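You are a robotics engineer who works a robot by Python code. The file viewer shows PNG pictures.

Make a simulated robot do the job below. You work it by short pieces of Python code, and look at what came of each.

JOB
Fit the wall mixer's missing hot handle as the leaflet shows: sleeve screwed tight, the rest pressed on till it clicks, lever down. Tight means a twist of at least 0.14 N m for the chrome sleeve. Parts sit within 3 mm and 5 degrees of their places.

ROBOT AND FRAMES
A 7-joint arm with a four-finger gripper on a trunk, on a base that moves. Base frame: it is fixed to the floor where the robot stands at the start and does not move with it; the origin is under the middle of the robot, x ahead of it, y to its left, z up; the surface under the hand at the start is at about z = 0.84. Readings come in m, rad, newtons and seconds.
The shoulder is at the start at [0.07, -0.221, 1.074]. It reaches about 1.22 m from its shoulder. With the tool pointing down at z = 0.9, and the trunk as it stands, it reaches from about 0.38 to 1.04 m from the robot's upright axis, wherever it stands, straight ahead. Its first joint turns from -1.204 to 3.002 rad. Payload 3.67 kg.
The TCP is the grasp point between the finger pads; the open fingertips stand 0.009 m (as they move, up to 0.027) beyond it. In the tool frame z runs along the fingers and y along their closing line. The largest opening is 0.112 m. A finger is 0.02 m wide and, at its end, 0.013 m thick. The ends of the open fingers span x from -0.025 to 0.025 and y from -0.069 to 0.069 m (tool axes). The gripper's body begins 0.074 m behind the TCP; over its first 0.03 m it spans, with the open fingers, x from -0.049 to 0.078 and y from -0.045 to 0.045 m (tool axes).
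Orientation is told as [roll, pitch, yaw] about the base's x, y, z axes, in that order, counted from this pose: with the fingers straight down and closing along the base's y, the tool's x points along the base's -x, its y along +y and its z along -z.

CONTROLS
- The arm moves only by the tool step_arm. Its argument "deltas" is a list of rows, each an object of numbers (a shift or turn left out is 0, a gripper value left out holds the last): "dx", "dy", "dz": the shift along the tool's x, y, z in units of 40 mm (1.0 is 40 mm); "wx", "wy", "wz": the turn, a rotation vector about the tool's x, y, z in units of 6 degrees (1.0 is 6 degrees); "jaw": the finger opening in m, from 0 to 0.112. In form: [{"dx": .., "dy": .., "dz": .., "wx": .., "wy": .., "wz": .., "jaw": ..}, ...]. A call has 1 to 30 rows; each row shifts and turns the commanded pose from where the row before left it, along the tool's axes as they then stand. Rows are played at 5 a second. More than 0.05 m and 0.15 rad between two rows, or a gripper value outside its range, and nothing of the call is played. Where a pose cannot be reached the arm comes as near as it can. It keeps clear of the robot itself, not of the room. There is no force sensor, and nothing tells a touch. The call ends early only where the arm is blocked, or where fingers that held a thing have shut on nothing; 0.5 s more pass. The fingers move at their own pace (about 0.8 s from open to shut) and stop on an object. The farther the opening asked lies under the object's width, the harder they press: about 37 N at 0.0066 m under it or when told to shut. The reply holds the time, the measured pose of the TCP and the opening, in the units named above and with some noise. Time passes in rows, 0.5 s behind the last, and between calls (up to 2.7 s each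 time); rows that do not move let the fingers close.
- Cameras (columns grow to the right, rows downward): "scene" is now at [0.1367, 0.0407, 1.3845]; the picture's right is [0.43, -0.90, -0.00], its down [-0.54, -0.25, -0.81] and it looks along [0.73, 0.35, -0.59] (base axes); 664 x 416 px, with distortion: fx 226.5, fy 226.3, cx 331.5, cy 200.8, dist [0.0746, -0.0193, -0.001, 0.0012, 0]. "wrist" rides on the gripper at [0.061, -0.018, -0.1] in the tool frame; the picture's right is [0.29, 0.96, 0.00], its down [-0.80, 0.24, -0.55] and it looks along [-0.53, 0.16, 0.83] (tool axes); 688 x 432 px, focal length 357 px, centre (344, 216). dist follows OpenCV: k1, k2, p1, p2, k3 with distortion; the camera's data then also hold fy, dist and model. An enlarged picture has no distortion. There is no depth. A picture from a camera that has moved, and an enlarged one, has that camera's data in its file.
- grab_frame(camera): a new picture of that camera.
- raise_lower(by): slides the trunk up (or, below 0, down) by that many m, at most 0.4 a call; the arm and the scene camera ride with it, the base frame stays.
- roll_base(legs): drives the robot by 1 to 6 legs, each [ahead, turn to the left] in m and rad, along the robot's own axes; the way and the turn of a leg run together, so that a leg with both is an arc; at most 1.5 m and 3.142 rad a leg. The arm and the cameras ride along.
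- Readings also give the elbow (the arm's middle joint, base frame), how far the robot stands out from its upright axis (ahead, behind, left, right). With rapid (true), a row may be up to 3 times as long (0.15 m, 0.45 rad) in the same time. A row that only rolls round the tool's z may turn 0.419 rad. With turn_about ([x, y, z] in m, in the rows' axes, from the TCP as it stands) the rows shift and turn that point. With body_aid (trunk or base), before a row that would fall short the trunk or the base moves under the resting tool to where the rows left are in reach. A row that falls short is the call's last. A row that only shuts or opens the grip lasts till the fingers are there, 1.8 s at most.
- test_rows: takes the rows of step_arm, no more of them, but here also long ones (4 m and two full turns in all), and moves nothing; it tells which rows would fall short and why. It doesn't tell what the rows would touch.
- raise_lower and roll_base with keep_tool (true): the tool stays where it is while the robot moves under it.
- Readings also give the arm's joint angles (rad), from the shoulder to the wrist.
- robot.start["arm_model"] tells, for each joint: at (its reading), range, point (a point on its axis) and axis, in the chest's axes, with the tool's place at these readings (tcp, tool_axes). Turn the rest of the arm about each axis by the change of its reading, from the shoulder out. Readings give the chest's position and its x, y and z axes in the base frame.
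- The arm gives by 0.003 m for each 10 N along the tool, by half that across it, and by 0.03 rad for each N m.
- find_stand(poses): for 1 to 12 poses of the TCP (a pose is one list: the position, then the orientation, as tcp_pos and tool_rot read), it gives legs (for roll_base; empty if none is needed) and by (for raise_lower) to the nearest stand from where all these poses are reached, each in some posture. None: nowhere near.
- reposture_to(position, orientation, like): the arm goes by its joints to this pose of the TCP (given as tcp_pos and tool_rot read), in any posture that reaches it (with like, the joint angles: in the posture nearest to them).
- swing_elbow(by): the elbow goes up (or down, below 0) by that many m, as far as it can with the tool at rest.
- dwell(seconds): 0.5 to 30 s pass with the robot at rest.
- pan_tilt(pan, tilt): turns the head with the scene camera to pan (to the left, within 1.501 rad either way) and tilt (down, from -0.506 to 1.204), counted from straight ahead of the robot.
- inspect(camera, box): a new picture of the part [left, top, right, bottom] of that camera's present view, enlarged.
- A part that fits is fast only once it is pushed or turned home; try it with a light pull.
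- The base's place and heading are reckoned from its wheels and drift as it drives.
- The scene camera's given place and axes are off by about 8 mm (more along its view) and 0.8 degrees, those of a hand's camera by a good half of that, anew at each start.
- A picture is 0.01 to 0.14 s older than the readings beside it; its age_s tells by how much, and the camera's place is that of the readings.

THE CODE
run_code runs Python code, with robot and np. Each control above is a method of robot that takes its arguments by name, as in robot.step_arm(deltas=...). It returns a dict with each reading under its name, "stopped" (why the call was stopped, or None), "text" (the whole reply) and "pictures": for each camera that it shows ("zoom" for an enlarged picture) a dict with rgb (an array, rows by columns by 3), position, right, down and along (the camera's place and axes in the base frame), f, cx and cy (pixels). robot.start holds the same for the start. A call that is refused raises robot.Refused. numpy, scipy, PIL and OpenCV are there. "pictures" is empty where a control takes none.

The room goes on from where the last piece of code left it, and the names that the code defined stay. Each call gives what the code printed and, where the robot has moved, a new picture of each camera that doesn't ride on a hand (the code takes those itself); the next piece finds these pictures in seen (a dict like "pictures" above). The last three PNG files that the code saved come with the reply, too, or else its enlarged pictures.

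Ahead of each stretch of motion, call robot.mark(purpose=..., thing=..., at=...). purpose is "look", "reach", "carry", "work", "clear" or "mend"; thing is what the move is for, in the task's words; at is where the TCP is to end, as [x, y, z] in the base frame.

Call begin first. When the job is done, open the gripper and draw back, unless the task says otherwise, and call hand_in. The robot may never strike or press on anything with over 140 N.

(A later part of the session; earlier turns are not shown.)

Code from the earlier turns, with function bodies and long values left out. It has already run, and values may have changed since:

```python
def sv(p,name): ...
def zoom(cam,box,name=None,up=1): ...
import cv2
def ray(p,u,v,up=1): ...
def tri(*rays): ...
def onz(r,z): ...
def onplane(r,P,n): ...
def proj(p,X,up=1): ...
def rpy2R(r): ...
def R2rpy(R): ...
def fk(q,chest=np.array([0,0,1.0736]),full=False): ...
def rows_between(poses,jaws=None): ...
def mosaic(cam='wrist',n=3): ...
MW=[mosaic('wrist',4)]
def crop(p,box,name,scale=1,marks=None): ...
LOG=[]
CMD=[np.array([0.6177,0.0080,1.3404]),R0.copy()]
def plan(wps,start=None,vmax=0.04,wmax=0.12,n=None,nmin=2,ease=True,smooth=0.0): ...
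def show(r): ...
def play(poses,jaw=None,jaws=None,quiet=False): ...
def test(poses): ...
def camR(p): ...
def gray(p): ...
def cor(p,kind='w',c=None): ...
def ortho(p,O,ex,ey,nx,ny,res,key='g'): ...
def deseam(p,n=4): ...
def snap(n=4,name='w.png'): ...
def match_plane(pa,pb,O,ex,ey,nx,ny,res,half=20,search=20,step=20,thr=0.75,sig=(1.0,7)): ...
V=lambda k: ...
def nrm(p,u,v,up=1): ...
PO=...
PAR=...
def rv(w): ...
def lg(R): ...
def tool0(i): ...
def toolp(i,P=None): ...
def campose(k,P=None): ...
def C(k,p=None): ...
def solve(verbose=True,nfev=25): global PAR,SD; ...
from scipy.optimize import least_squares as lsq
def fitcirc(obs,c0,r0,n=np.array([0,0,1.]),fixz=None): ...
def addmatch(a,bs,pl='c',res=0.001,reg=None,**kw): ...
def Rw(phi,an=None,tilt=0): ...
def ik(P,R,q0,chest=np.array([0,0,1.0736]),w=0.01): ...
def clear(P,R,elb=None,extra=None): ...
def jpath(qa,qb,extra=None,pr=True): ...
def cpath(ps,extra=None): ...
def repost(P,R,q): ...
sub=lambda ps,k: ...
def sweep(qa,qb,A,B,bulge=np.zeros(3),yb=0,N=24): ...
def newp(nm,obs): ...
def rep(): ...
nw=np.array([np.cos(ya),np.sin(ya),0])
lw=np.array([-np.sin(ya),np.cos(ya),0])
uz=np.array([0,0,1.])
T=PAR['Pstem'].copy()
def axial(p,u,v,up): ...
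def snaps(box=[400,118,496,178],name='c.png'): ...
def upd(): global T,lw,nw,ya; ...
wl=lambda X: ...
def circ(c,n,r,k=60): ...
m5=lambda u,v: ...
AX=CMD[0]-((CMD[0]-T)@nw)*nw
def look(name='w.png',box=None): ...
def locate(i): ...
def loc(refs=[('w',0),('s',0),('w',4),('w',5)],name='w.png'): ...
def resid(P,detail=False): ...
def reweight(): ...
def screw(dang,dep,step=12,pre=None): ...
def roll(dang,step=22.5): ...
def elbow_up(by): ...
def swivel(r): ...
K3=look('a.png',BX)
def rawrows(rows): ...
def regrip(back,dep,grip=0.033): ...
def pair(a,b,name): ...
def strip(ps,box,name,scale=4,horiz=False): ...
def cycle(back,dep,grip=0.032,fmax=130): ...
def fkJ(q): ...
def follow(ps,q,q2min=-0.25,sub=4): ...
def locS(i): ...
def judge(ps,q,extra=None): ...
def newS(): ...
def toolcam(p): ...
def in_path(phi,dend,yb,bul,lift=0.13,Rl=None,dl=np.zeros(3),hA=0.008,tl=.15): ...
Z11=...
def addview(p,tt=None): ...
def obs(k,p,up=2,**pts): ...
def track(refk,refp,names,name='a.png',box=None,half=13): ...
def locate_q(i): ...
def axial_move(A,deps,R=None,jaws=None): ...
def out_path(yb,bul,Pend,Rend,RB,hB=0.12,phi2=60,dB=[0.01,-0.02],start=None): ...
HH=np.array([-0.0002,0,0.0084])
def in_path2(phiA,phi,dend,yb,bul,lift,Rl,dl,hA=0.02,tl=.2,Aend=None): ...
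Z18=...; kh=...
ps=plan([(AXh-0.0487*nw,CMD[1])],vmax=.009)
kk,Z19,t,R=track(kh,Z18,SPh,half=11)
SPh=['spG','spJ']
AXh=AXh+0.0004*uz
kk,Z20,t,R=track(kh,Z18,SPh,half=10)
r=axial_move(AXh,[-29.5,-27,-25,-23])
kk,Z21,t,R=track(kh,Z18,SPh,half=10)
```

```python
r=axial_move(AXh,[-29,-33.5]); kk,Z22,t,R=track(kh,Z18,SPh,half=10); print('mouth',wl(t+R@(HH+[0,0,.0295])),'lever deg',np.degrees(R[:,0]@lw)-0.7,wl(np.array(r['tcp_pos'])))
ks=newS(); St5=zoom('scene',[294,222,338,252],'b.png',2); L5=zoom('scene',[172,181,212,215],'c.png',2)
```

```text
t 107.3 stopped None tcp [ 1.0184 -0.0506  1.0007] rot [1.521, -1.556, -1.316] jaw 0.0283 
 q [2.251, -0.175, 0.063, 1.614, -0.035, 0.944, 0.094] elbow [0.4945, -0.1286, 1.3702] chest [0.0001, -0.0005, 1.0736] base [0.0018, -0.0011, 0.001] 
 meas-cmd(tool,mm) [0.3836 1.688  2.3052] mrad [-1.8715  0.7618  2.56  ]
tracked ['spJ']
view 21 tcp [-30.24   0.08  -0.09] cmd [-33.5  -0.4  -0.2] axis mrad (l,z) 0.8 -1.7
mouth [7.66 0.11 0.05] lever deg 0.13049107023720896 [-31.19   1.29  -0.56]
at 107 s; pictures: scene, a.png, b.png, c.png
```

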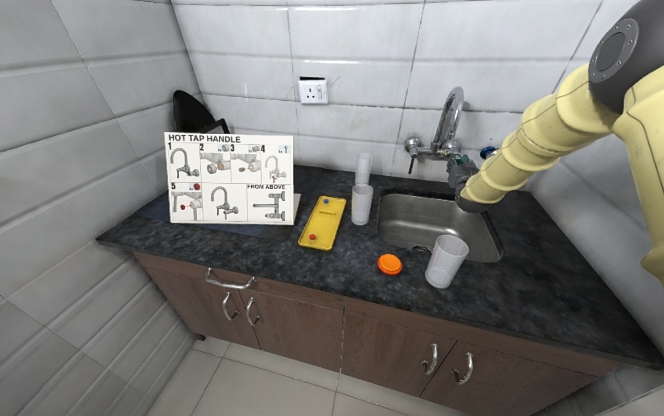

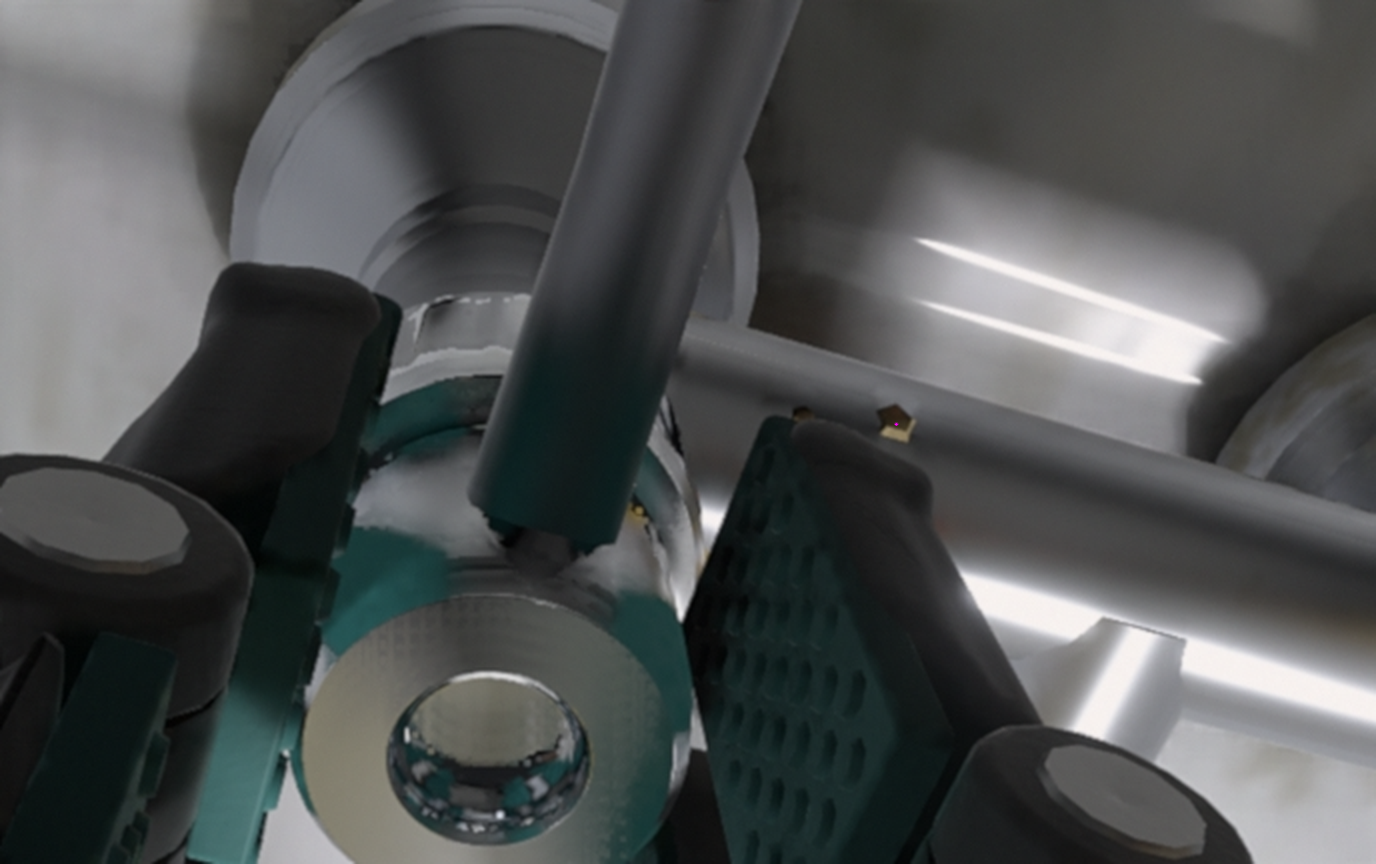

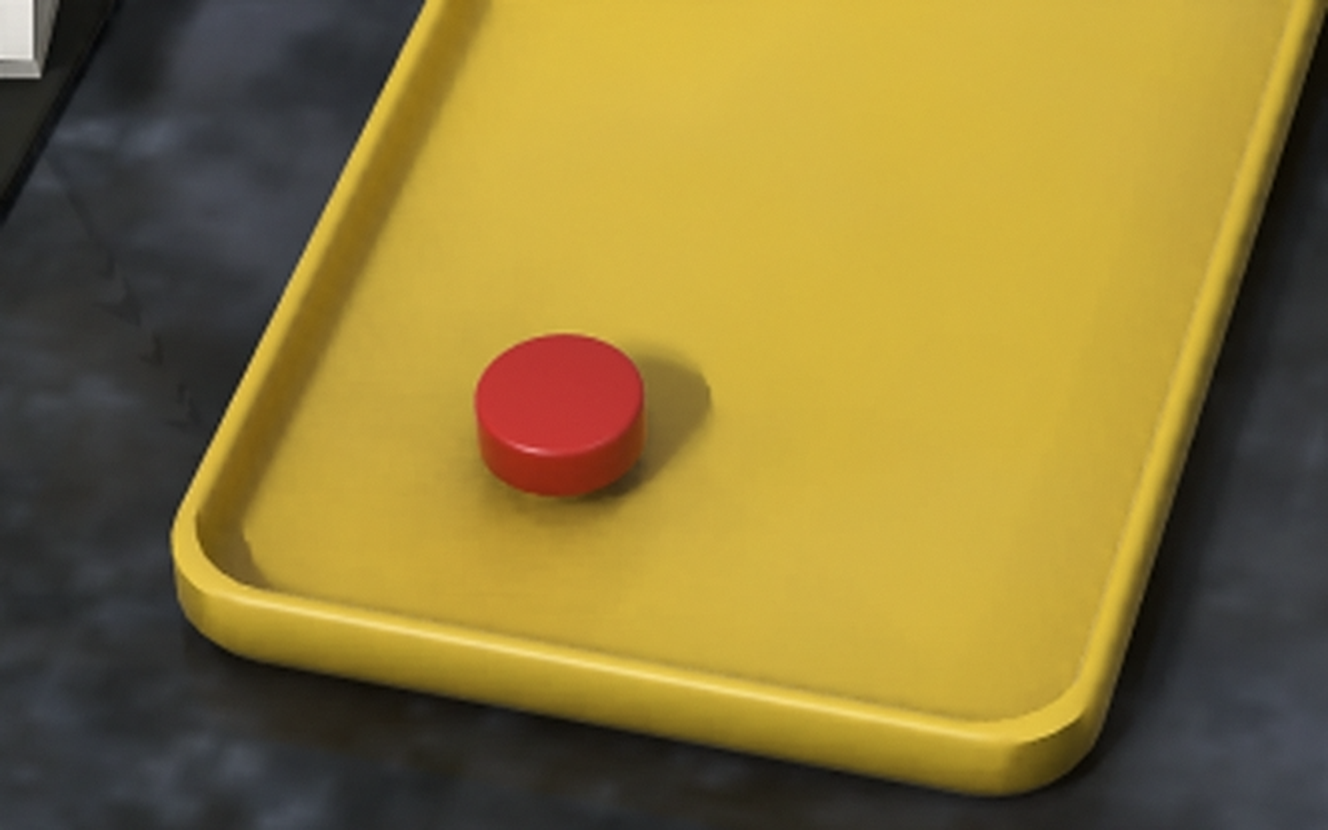

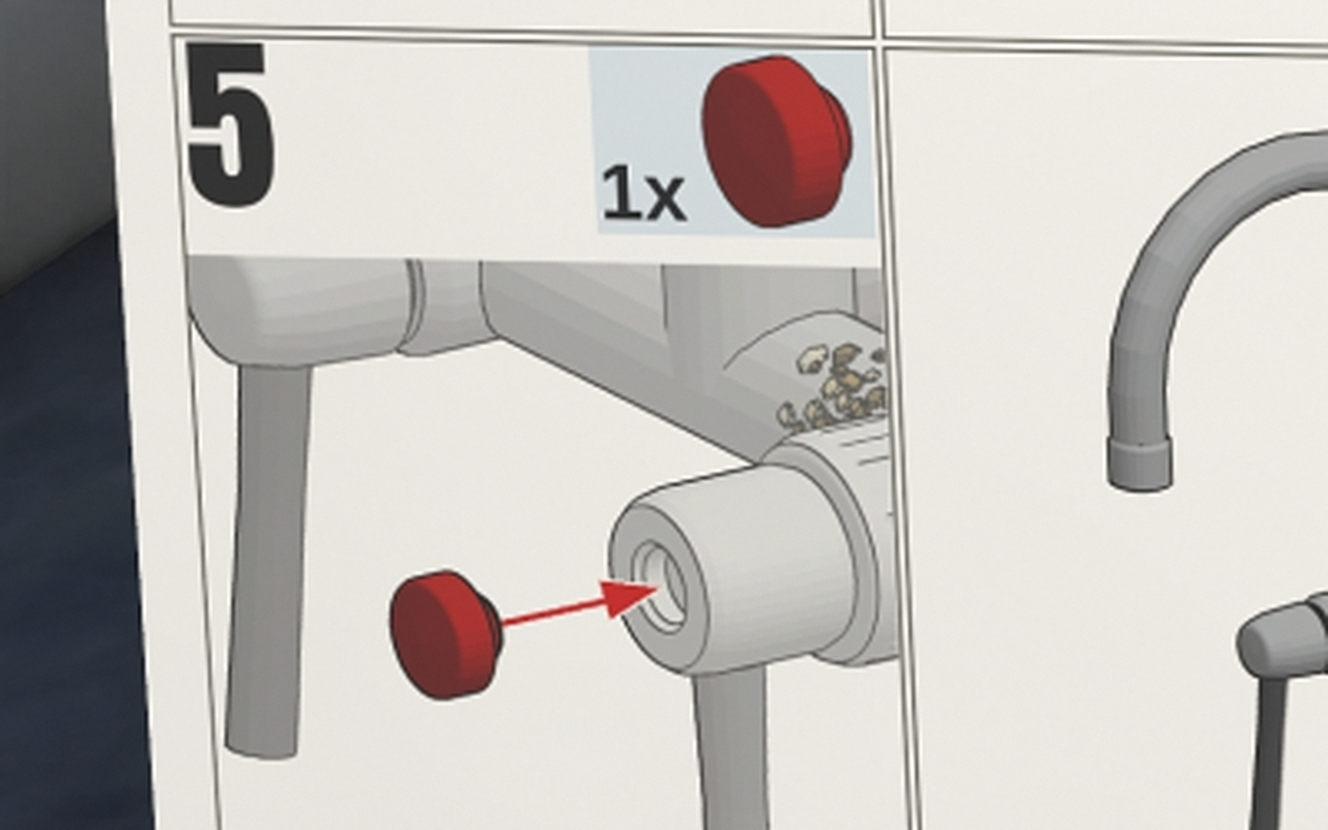

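```python
c=C(ks,St5); red=onz(ray(c,560,396,2),.8556); print(red)
for q in [(300,290),(380,110),(500,638),(800,690)]:
    X=onz(ray(c,*q,2),.8518); print('rim inner',round((X-red)@nw,4),round((X-red)@lw,4))
HUBF=-0.0218
qn=np.array(LOG[-1]['r']['joint angles']); st=(AXh-0.031*nw,CMD[1].copy())
Rc=rpy2R([0,0,np.radians(13)]); Pc=np.array([red[0],red[1],0.897])
def out_path3(yb,bul,phi1,phi2,hB):
    A=(AX-0.135*nw+0.015*uz,Rw(np.radians(phi2),tilt=.18))
    pre=[(AXh-0.07*nw,Rw(np.radians(phi1))),A]
    q1=follow(plan(pre,start=st),qn)[0][-1]
    B=(Pc+[0.0,-0.03,hB],Rc); q2,_=ik(*B,np.array([2.35,-.25,.9,1.5,-.5,-1.1,1.0]))
    ps=plan(pre+sweep(q1,q2,A,B,bulge=bul,yb=yb)+[(Pc,Rc)],start=st,vmax=.046,wmax=.147,smooth=.7)
    return ps[:-1]+[((ps[-2][0]*.25+ps[-1][0]*.75),ps[-1][1]),ps[-1]]
for phi2 in (15,30):
  for yb in (-.1,.1):
    ps=out_path3(yb,[-.11,-.04,.12],.7,phi2,.14); print(phi2,yb,judge(ps,qn),test(ps)[:40])
print([(wl(P)[0],round(np.degrees(R[:,0]@lw),1)) for P,R in ps[:6]])
```

```text
[0.5935 0.3202 0.8556]
rim inner 0.0131 0.037
rim inner 0.0456 0.0379
rim inner -0.0345 -0.0035
rim inner -0.034 -0.0387
15 -0.1 {'n': 22, 'qend': array([ 2.27, -0.25,  0.94,  1.58, -0.71, -0.94,  1.08]), 'q5x': np.float64(0.08), 'q5max': np.float64(0.71), 'elb': -0.262, 'dq': np.float64(0.21), 'cl': {'g3': 0.057, 'spout': 0.05}} every row is in reach
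15 0.1 {'n': 22, 'qend': array([ 2.27, -0.25,  0.94,  1.58, -0.71, -0.94,  1.08]), 'q5x': np.float64(-0.18), 'q5max': np.float64(0.71), 'elb': -0.305, 'dq': np.float64(0.22), 'cl': {'g3': 0.057, 'spout': 0.05}} every row is in reach
30 -0.1 {'n': 24, 'qend': array([ 2.27, -0.25,  0.94,  1.58, -0.71, -0.94,  1.08]), 'q5x': np.float64(0.12), 'q5max': np.float64(0.71), 'elb': -0.308, 'dq': np.float64(0.22), 'cl': {'g3': 0.056, 'spout': 0.045}} every row is in reach
30 0.1 {'n': 24, 'qend': array([ 2.27, -0.25,  0.94,  1.58, -0.71, -0.94,  1.08]), 'q5x': np.float64(-0.14), 'q5max': np.float64(0.71), 'elb': -0.337, 'dq': np.float64(0.22), 'cl': {'g3': 0.056, 'spout': 0.045}} every row is in reach
[(np.float64(-31.0), np.float64(0.7)), (np.float64(-46.36), np.float64(0.8)), (np.float64(-77.22), np.float64(4.4)), (np.float64(-95.25), np.float64(11.9)), (np.float64(-112.18), np.float64(19.2)), (np.float64(-129.63), np.float64(26.1))]
at 107 s; pictures: scene
```

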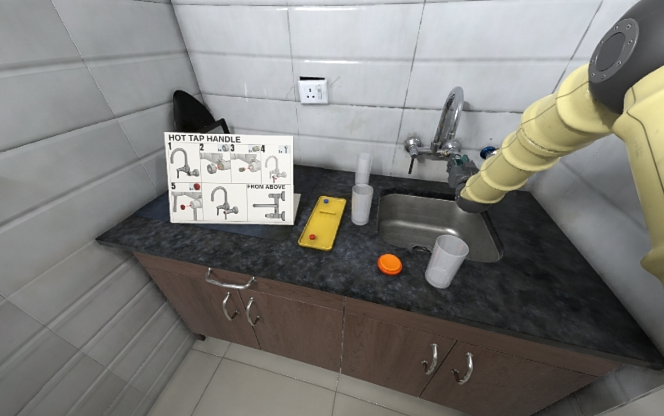

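```python
ps=out_path3(0,[-.11,-.04,.12],.7,15,.14); t1=test(ps); print(t1)
if t1.startswith('every'):
    robot.mark(purpose='clear',thing='lever handle',at=st[0].tolist())
    r=axial_move(AXh,[-31,-31],jaws=[None,0.042])
    if r['grip_width']>0.038:
        robot.mark(purpose='reach',thing='red cap',at=[float(red[0]),float(red[1]),0.876])
        n=len(ps)-1
        r=play(ps,jaws=[None]*9+[.038,.034,.03]+[None]*(n-12))
        m=snap(); kc=('w',len(MW)-1); ks=newS(); S23=zoom('scene',[292,208,356,248],'b.png',2); Sm23=zoom('scene',[400,128,490,188],'c.png',2)
        addmatch(kc,[('w',0),('s',0),('w',7)],search=8,step=16,half=15); reweight(); t,R=locate(kc[1]); print(t,t-CMD[0],lg(R@CMD[1].T))
```

```text
every row is in reach
t 108.1 stopped None tcp [ 1.0198 -0.0515  1.0034] rot [1.414, -1.554, -1.207] jaw 0.0418 
 q [2.253, -0.173, 0.063, 1.609, -0.037, 0.937, 0.096] elbow [0.4922, -0.1308, 1.3666] chest [-0.0004, -0.0005, 1.0737] base [0.0016, -0.0011, 0.001] 
 meas-cmd(tool,mm) [-2.3304  0.5571  0.9949] mrad [-3.8598  2.6786  4.3679]
t 114.5 stopped None tcp [0.5946 0.3214 0.8971] rot [0.001, 0.0, 0.228] jaw 0.03 
 q [2.178, -0.192, 1.038, 1.583, -0.867, -1.026, 1.175] elbow [0.4947, -0.0898, 1.3446] chest [-0.0004, -0.0004, 1.0738] base [0.0016, -0.0011, 0.001] 
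 meas-cmd(tool,mm) [-1.3091  0.8955 -0.1   ] mrad [-1.      0.0006 -1.1072]
view 22 [0.5398 0.2885 0.9977]
('w', 22) ('w', 0) c 18 [-0.5194 -0.5442  0.9476] [0.3874 0.3759]
('w', 22) ('s', 0) c 20 [ 0.0478 -0.432   0.926 ] [0.7628 0.3918]
('w', 22) ('w', 7) c 9 [-0.1315 -0.1792  0.9381] [0.3137 0.595 ]
view 22 tcp [-371.61  450.53 -103.77] cmd [-372.53  450.21 -104.26] axis mrad (l,z) 2.3 -1000.0
[0.5944 0.3207 0.8975] [0.0008 0.0005 0.0005] [0.0021 0.0011 0.0009]
at 114 s; pictures: scene, w.png, b.png, c.png
```

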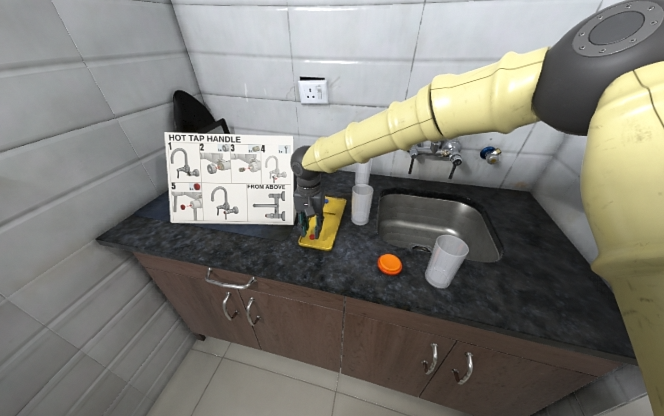

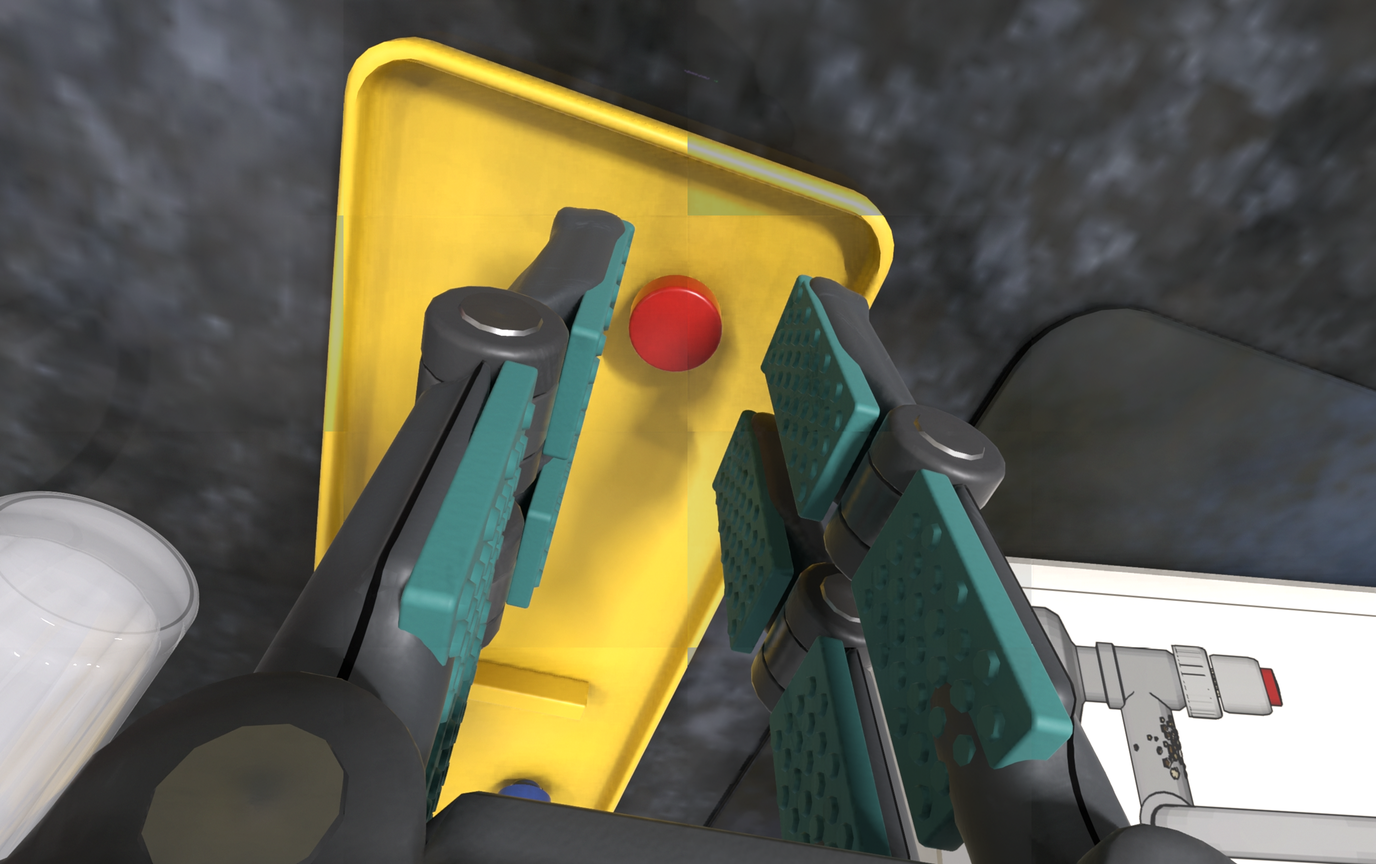

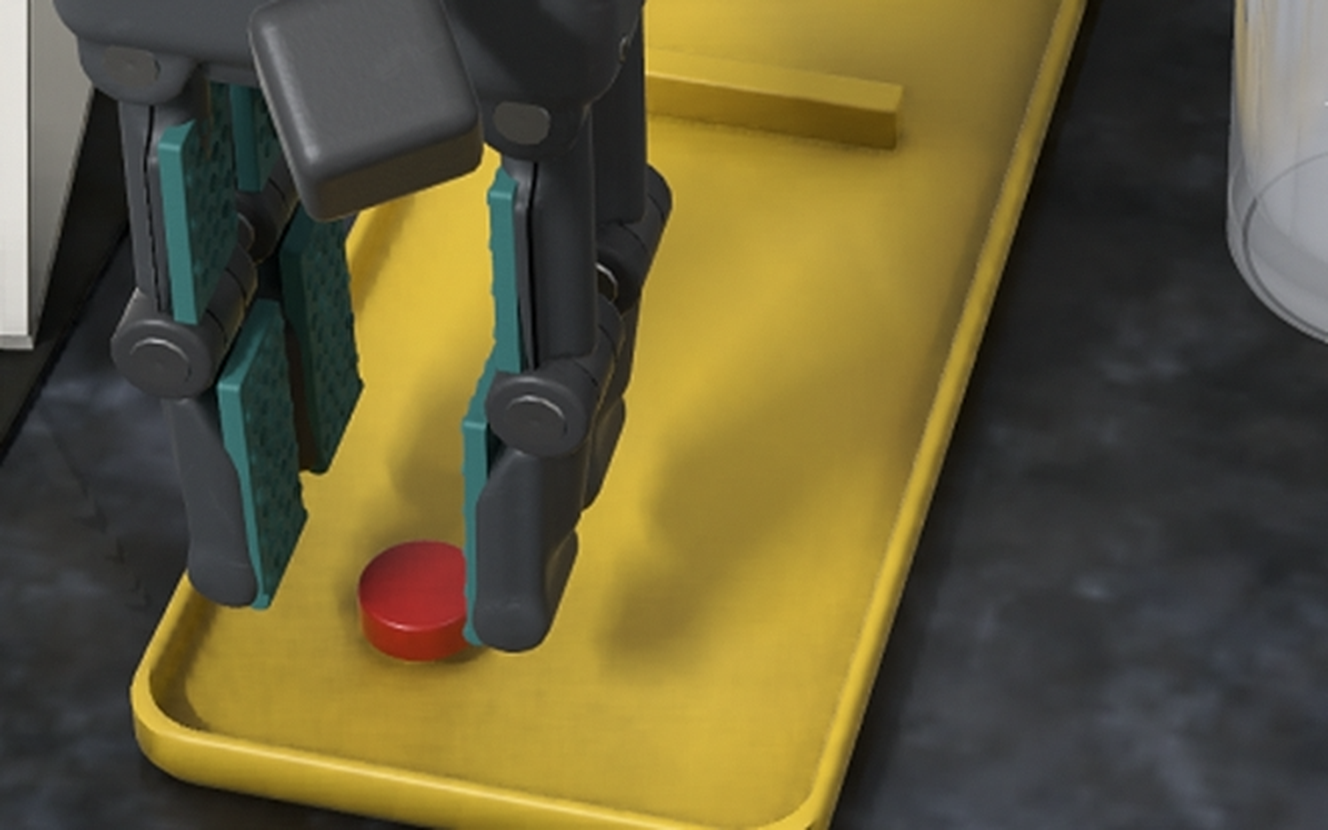

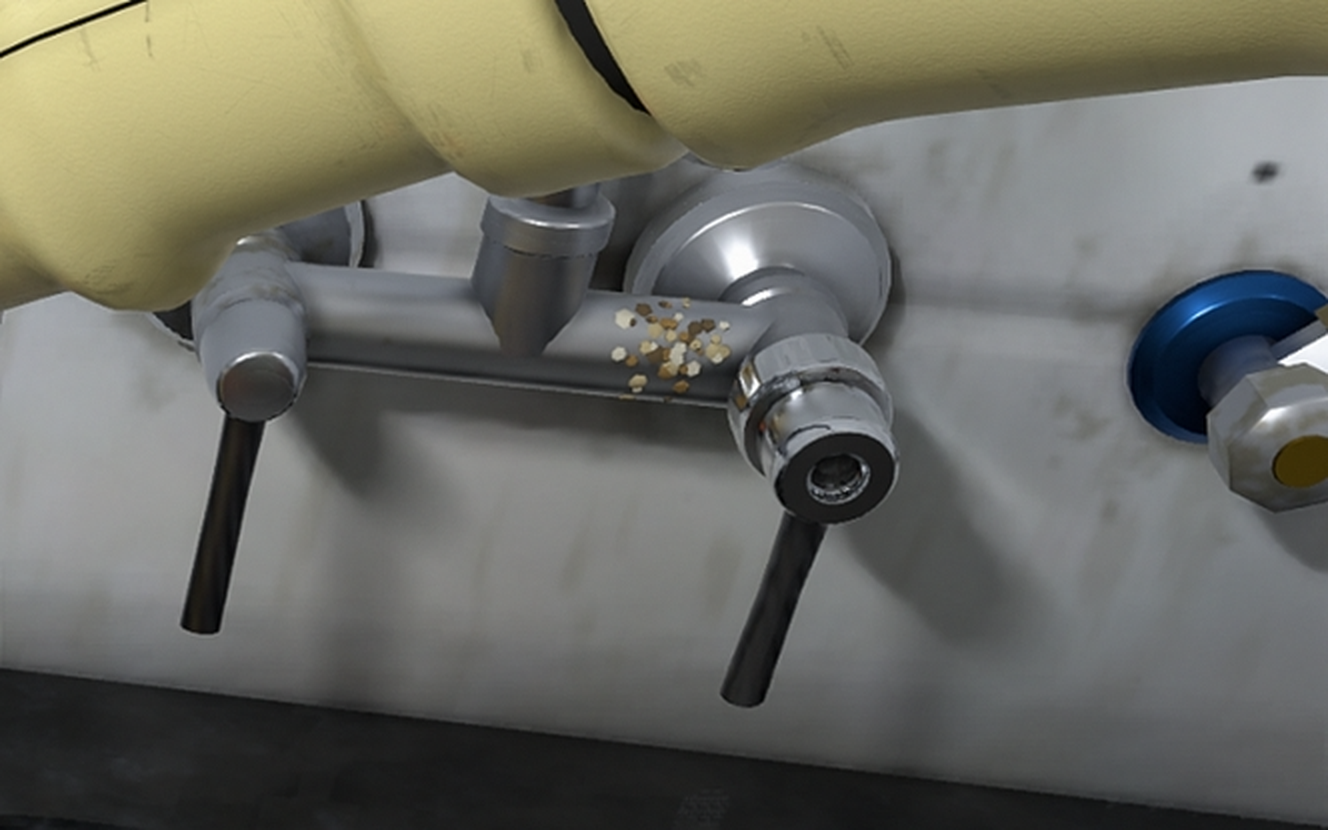

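```python
Z23=zoom('wrist',[300,125,380,200]); cw=C(kc,Z23); cs=C(('s',ks[1]-1),St5)
def redmask(p):
    a=p['rgb'].astype(float); return (a[...,0]>60)&(a[...,1]<0.62*a[...,0])
def contour(p):
    a=cv2.resize(p['rgb'],None,fx=4,fy=4,interpolation=cv2.INTER_CUBIC); m=redmask({'rgb':a}).astype(np.uint8)
    cn=max(cv2.findContours(m,cv2.RETR_EXTERNAL,cv2.CHAIN_APPROX_NONE)[0],key=len)[:,0,:]; return (cn[::12]+.5)/4
def silres(p,pts,c,n,r,h):
    uv=np.r_[proj(p,circ(c,n,r,90)),proj(p,circ(c+h*n,n,r,90))]*16; hull=cv2.convexHull(uv.astype(np.float32))
    return np.array([cv2.pointPolygonTest(hull,(float(x*16),float(y*16)),True) for x,y in pts])/16/p['f']*np.linalg.norm(c-p['position'])
pw,psn=contour(Z23),contour(St5)
s=lsq(lambda x:np.r_[silres(cw,pw,x[:3],-uz,x[3],x[4]),silres(cs,psn,x[:3],-uz,x[3],x[4])],np.r_[red,.01,.007],x_scale=1e-3,diff_step=None,jac=lambda x:np.stack([(np.r_[silres(cw,pw,(x+e)[:3],-uz,*(x+e)[3:]),silres(cs,psn,(x+e)[:3],-uz,*(x+e)[3:])]-np.r_[silres(cw,pw,(x-e)[:3],-uz,*(x-e)[3:]),silres(cs,psn,(x-e)[:3],-uz,*(x-e)[3:])])/1e-4 for e in np.eye(5)*5e-5],1),loss='soft_l1',f_scale=1e-4)
print(s.x,s.fun.std()); cap=s.x[:3].copy(); CR,CHh=s.x[3:]; dc=R.T@(cap-t); print(dc)
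cc=[circ(cap,uz,CR),circ(cap-CHh*uz,uz,CR)]
crop(cw,(130,0,560,432),'a.png',2,[proj(cw,x) for x in cc]); crop(cs,(220,150,340,270),'b.png',7,[proj(cs,x) for x in cc]);
```

```text
[0.5941 0.32   0.8556 0.0098 0.0072] 0.00018911161720291546
[ 0.0004 -0.0007  0.0419]
at 114 s; pictures: a.png, b.png
```

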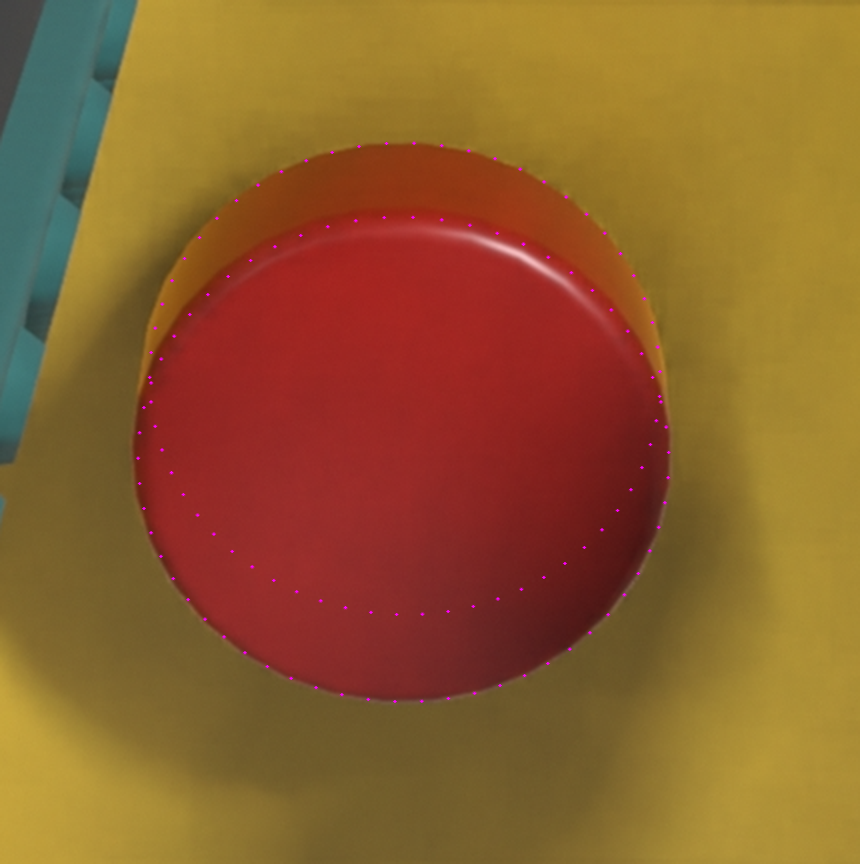

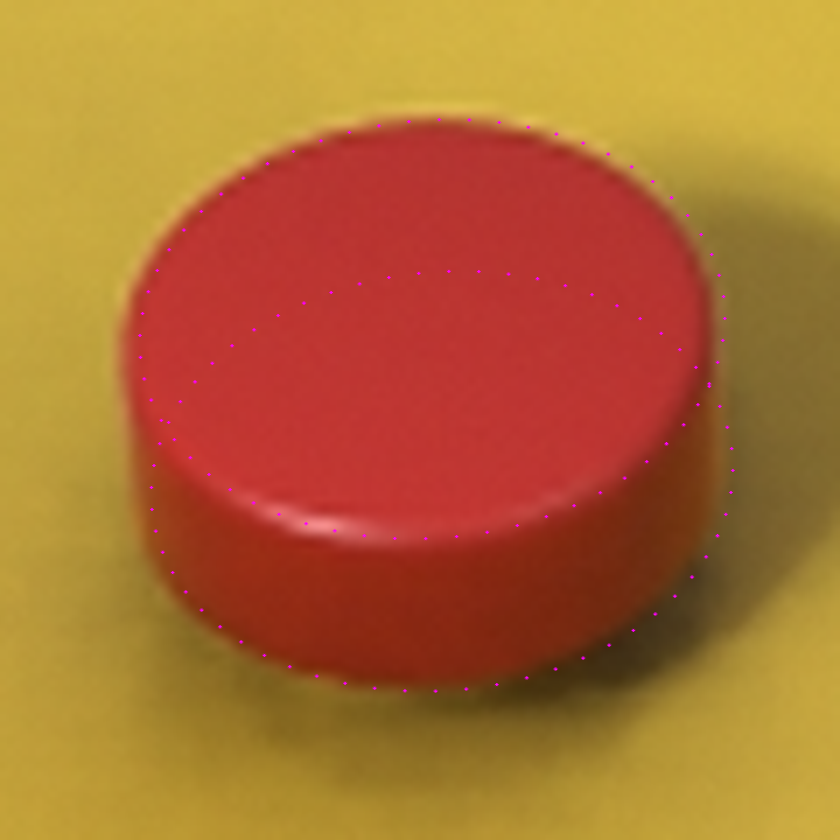

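```python
lat=R@np.array([dc[0],dc[1],0]); Pg=CMD[0]+lat*0.8; Pg[2]=0.8761
ps=plan([(Pg,CMD[1])],vmax=0.009); n=len(ps)-1
r=play(ps,jaws=[.027,.024]+[None]*(n-2))
m=snap(); kc2=('w',len(MW)-1); addmatch(kc2,[('w',0),('s',0),kc],search=8,step=12,half=15); reweight(); t,R=locate(kc2[1]); print(t,t-CMD[0],lg(R@CMD[1].T),R.T@(cap-t))
Z24=zoom('wrist',[280,135,420,235],'a.png',2); S24=zoom('scene',[294,218,338,248],'b.png',2)
def fitcap(p,x0,sel=None):
    pts=contour(p); pts=pts if sel is None else pts[sel(pts)]; tc=toolcam(p)
    f=lambda x:silres(tc,pts,x,uz,CR,CHh)
    s=lsq(f,x0,jac=lambda x:np.stack([(f(x+e)-f(x-e))/1e-4 for e in np.eye(3)*5e-5],1),x_scale=1e-3,loss='cauchy',f_scale=5e-5); return s.x,np.median(abs(s.fun))
print(fitcap(Z23,dc),fitcap(Z24,R.T@(cap-t)))
```

```text
t 115.7 stopped None tcp [0.5934 0.3209 0.8755] rot [0.001, 0.0, 0.228] jaw 0.024 
 q [2.164, -0.206, 1.014, 1.588, -0.876, -0.995, 1.18] elbow [0.4988, -0.0859, 1.3379] chest [-0.0004, -0.0003, 1.0738] base [0.0016, -0.0011, 0.001] 
 meas-cmd(tool,mm) [-0.372   1.2367  0.6   ] mrad [-1.      0.0006 -1.1072]
view 23 [0.5403 0.2886 0.9754]
('w', 23) ('w', 0) c 14 [ 0.3036 -0.233   0.9227] [0.3305 1.1563]
('w', 23) ('s', 0) c 17 [ 1.2638 -0.5672  0.9084] [0.8279 0.5081]
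('w', 23) ('w', 22) c 21 [ 0.8391 -0.5952  0.9489] [0.2627 0.2724]
Traceback (most recent call last):
  File "code84", line 5, in <module>
    m=snap(); kc2=('w',len(MW)-1); addmatch(kc2,[('w',0),('s',0),kc],search=8,step=12,half=15); reweight(); t,R=locate(kc2[1]); print(t,t-CMD[0],lg(R@CMD[1].T),R.T@(cap-t))
                                                                                                ~~~~~~~~^^
  File "code35", line 13, in reweight
    d=_res0(PAR,True)
  File "code13", line 54, in resid
    c=P['T%d'%i];t,R=tp[i];m=MW[i]
      ~^^^^^^^^^
KeyError: 'T23'
at 116 s; pictures: scene, w.png
```

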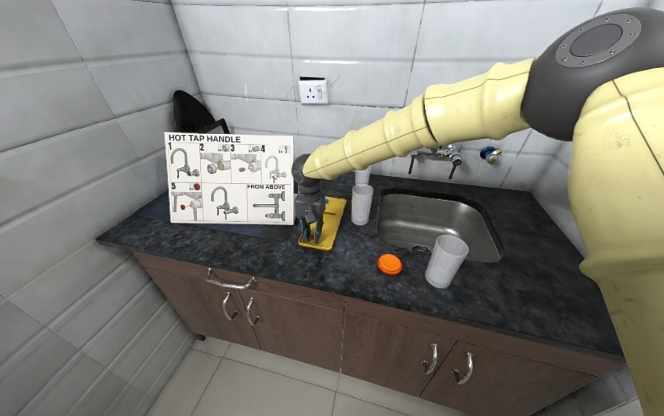

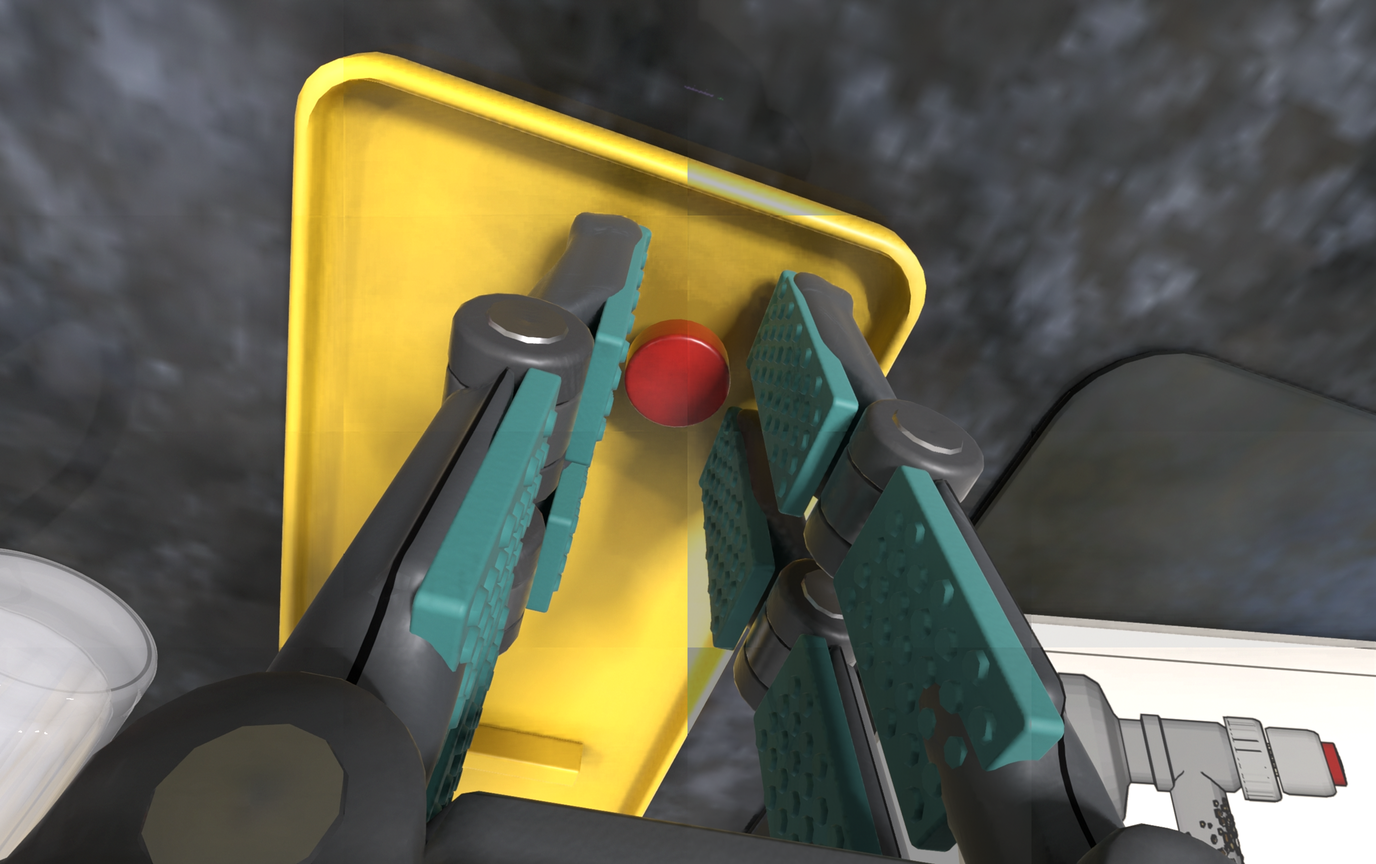

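```python
PAR['T23']=np.zeros(6); reweight(); t,R=locate(kc2[1]); print(t,t-CMD[0],lg(R@CMD[1].T),R.T@(cap-t))
Z24=zoom('wrist',[280,135,420,235],'a.png',2); S24=zoom('scene',[294,218,338,248],'b.png',2)
def fitcap(p,x0,sel=None):
    pts=contour(p); pts=pts if sel is None else pts[sel(pts)]; tc=toolcam(p)
    f=lambda x:silres(tc,pts,x,uz,CR,CHh)
    s=lsq(f,x0,jac=lambda x:np.stack([(f(x+e)-f(x-e))/1e-4 for e in np.eye(3)*5e-5],1),x_scale=1e-3,loss='cauchy',f_scale=5e-5); return s.x,np.median(abs(s.fun))
print(fitcap(Z23,dc),fitcap(Z24,R.T@(cap-t)))
```

```text
view 23 tcp [-371.84  450.3  -125.69] cmd [-372.86  449.64 -125.16] axis mrad (l,z) 0.5 -1000.0
[0.5942 0.3205 0.8756] [ 0.0009  0.0008 -0.0005] [0.0004 0.0007 0.0009] [ 0.0002 -0.0004  0.0199]
(array([ 0.0004, -0.0008,  0.0418]), np.float64(2.8358712424259477e-05)) (array([-0.0001, -0.    ,  0.0208]), np.float64(5.6377100908161715e-05))
at 116 s; pictures: a.png, b.png
```

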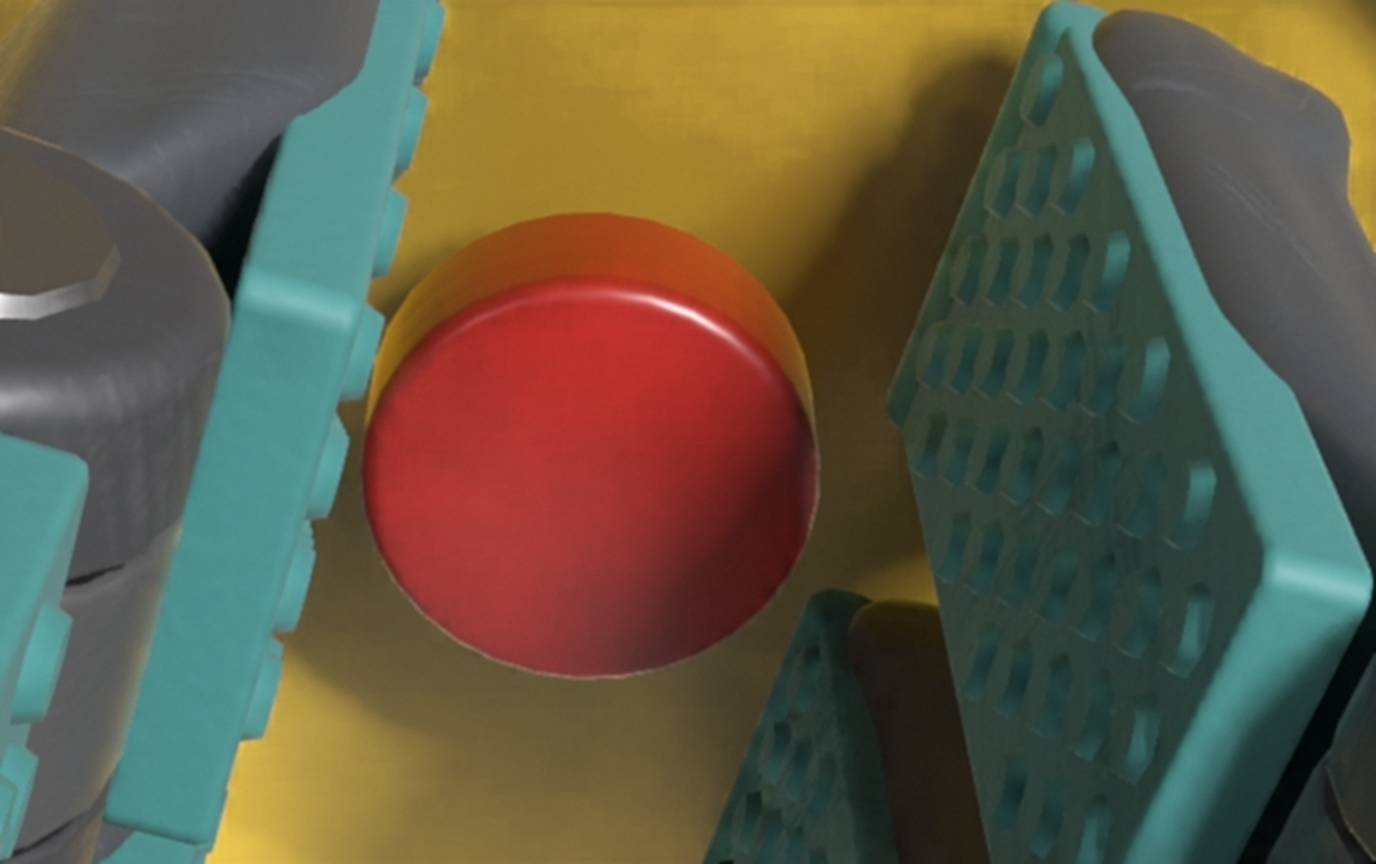

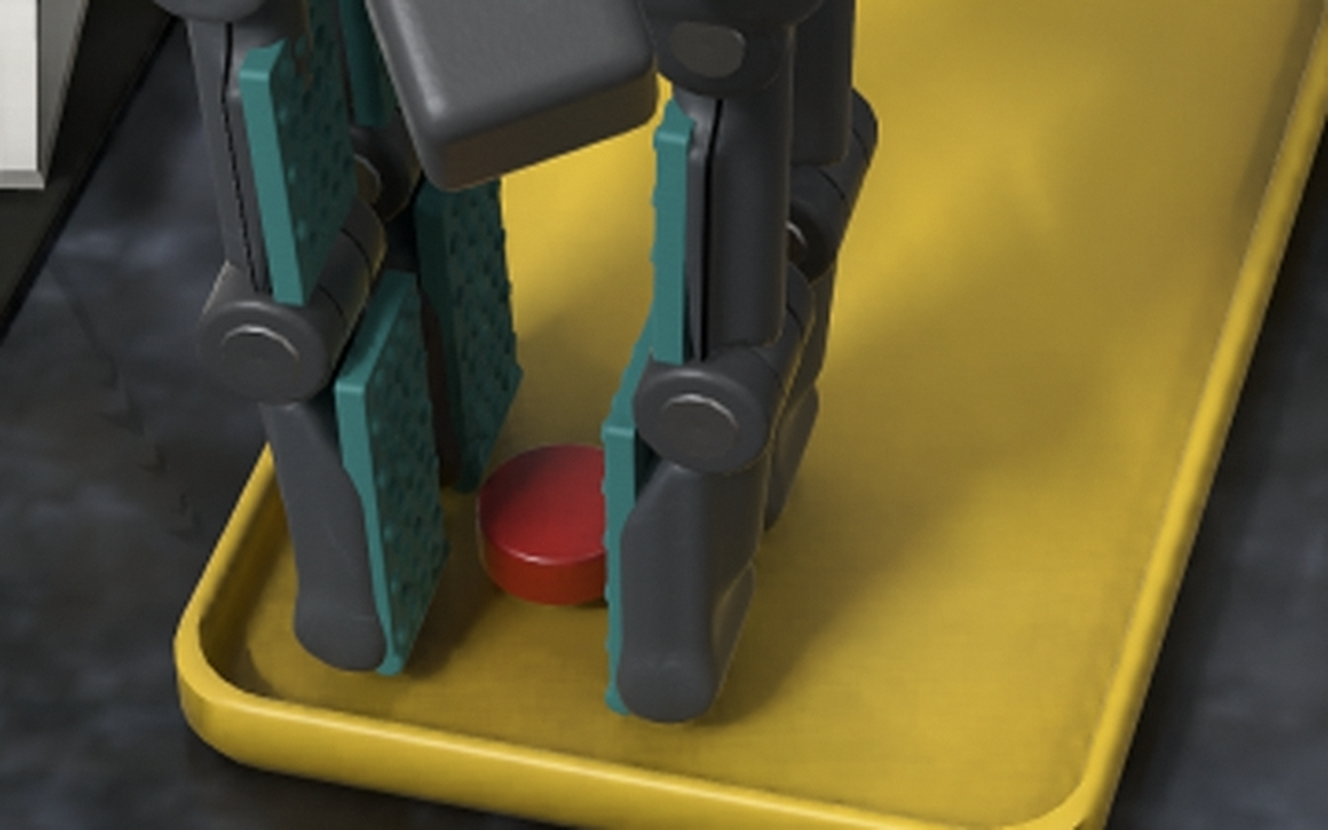

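```python
r=rawrows([{'jaw':0.019},{'jaw':0.009}])
Z25=zoom('wrist',[280,135,420,235],'a.png',2); S25=zoom('scene',[294,218,338,248],'b.png',2)
qn=np.array(LOG[-1]['r']['joint angles']); AXc=T-0.0006*uz-0.0001*lw
for phi in (52,65,80):
  for yb in (-.1,0.05):
    ps=in_path2(phi,phi,.075,yb,[-.1,-.03,.11],.17,CMD[1],np.array([0.005,-.035,0]),hA=.015,tl=.18,Aend=AXc); print(phi,yb,judge(ps,qn),test(ps)[:40])
```

```text
t 116.7 stopped None tcp [0.5944 0.3202 0.8747] rot [0.001, 0.0, 0.228] jaw 0.0175 
 q [2.164, -0.206, 1.014, 1.587, -0.874, -0.995, 1.178] elbow [0.4988, -0.0859, 1.3379] chest [-0.0001, 0.0004, 1.0742] base [0.0016, -0.0011, 0.001] 
 meas-cmd(tool,mm) [-1.1889  0.3296  1.4   ] mrad [-1.      0.0006 -1.1072]
ang 165.2 dep -0.3725 tcp [-371.68  450.   -126.56] swivel -10
52 -0.1 {'n': 21, 'qend': array([ 2.31, -0.25, -0.  ,  1.74, -0.02,  1.02,  1.09]), 'q5x': np.float64(-1.1), 'q5max': np.float64(1.1), 'elb': -0.337, 'dq': np.float64(0.33), 'cl': {'g1': 0.033, 'g3': 0.054, 'spout': 0.056, 'leaf': 0.056}} every row is in reach
52 0.05 {'n': 21, 'qend': array([ 2.31, -0.25, -0.  ,  1.74, -0.02,  1.02,  1.09]), 'q5x': np.float64(-1.15), 'q5max': np.float64(1.15), 'elb': -0.375, 'dq': np.float64(0.3), 'cl': {'g1': 0.033, 'g3': 0.054, 'spout': 0.056, 'leaf': 0.056}} every row is in reach
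65 -0.1 {'n': 22, 'qend': array([ 2.31, -0.25, -0.  ,  1.74, -0.02,  1.02,  1.32]), 'q5x': np.float64(-1.0), 'q5max': np.float64(1.0), 'elb': -0.332, 'dq': np.float64(0.28), 'cl': {'g1': 0.033, 'g3': 0.053, 'spout': 0.057, 'leaf': 0.056}} every row is in reach
65 0.05 {'n': 21, 'qend': array([ 2.31, -0.25, -0.  ,  1.74, -0.02,  1.02,  1.32]), 'q5x': np.float64(-1.07), 'q5max': np.float64(1.07), 'elb': -0.368, 'dq': np.float64(0.27), 'cl': {'g1': 0.033, 'g3': 0.055, 'spout': 0.057, 'leaf': 0.056}} every row is in reach
80 -0.1 {'n': 23, 'qend': array([ 2.31, -0.25, -0.  ,  1.74, -0.02,  1.02,  1.58]), 'q5x': np.float64(-0.9), 'q5max': np.float64(0.93), 'elb': -0.325, 'dq': np.float64(0.22), 'cl': {'g1': 0.033, 'g3': 0.053, 'leaf': 0.056}} every row is in reach
80 0.05 {'n': 22, 'qend': array([ 2.31, -0.25, -0.  ,  1.74, -0.02,  1.02,  1.58]), 'q5x': np.float64(-0.97), 'q5max': np.float64(0.97), 'elb': -0.361, 'dq': np.float64(0.22), 'cl': {'g1': 0.033, 'g3': 0.054, 'leaf': 0.056}} every row is in reach
at 117 s; pictures: scene, a.png, b.png
```

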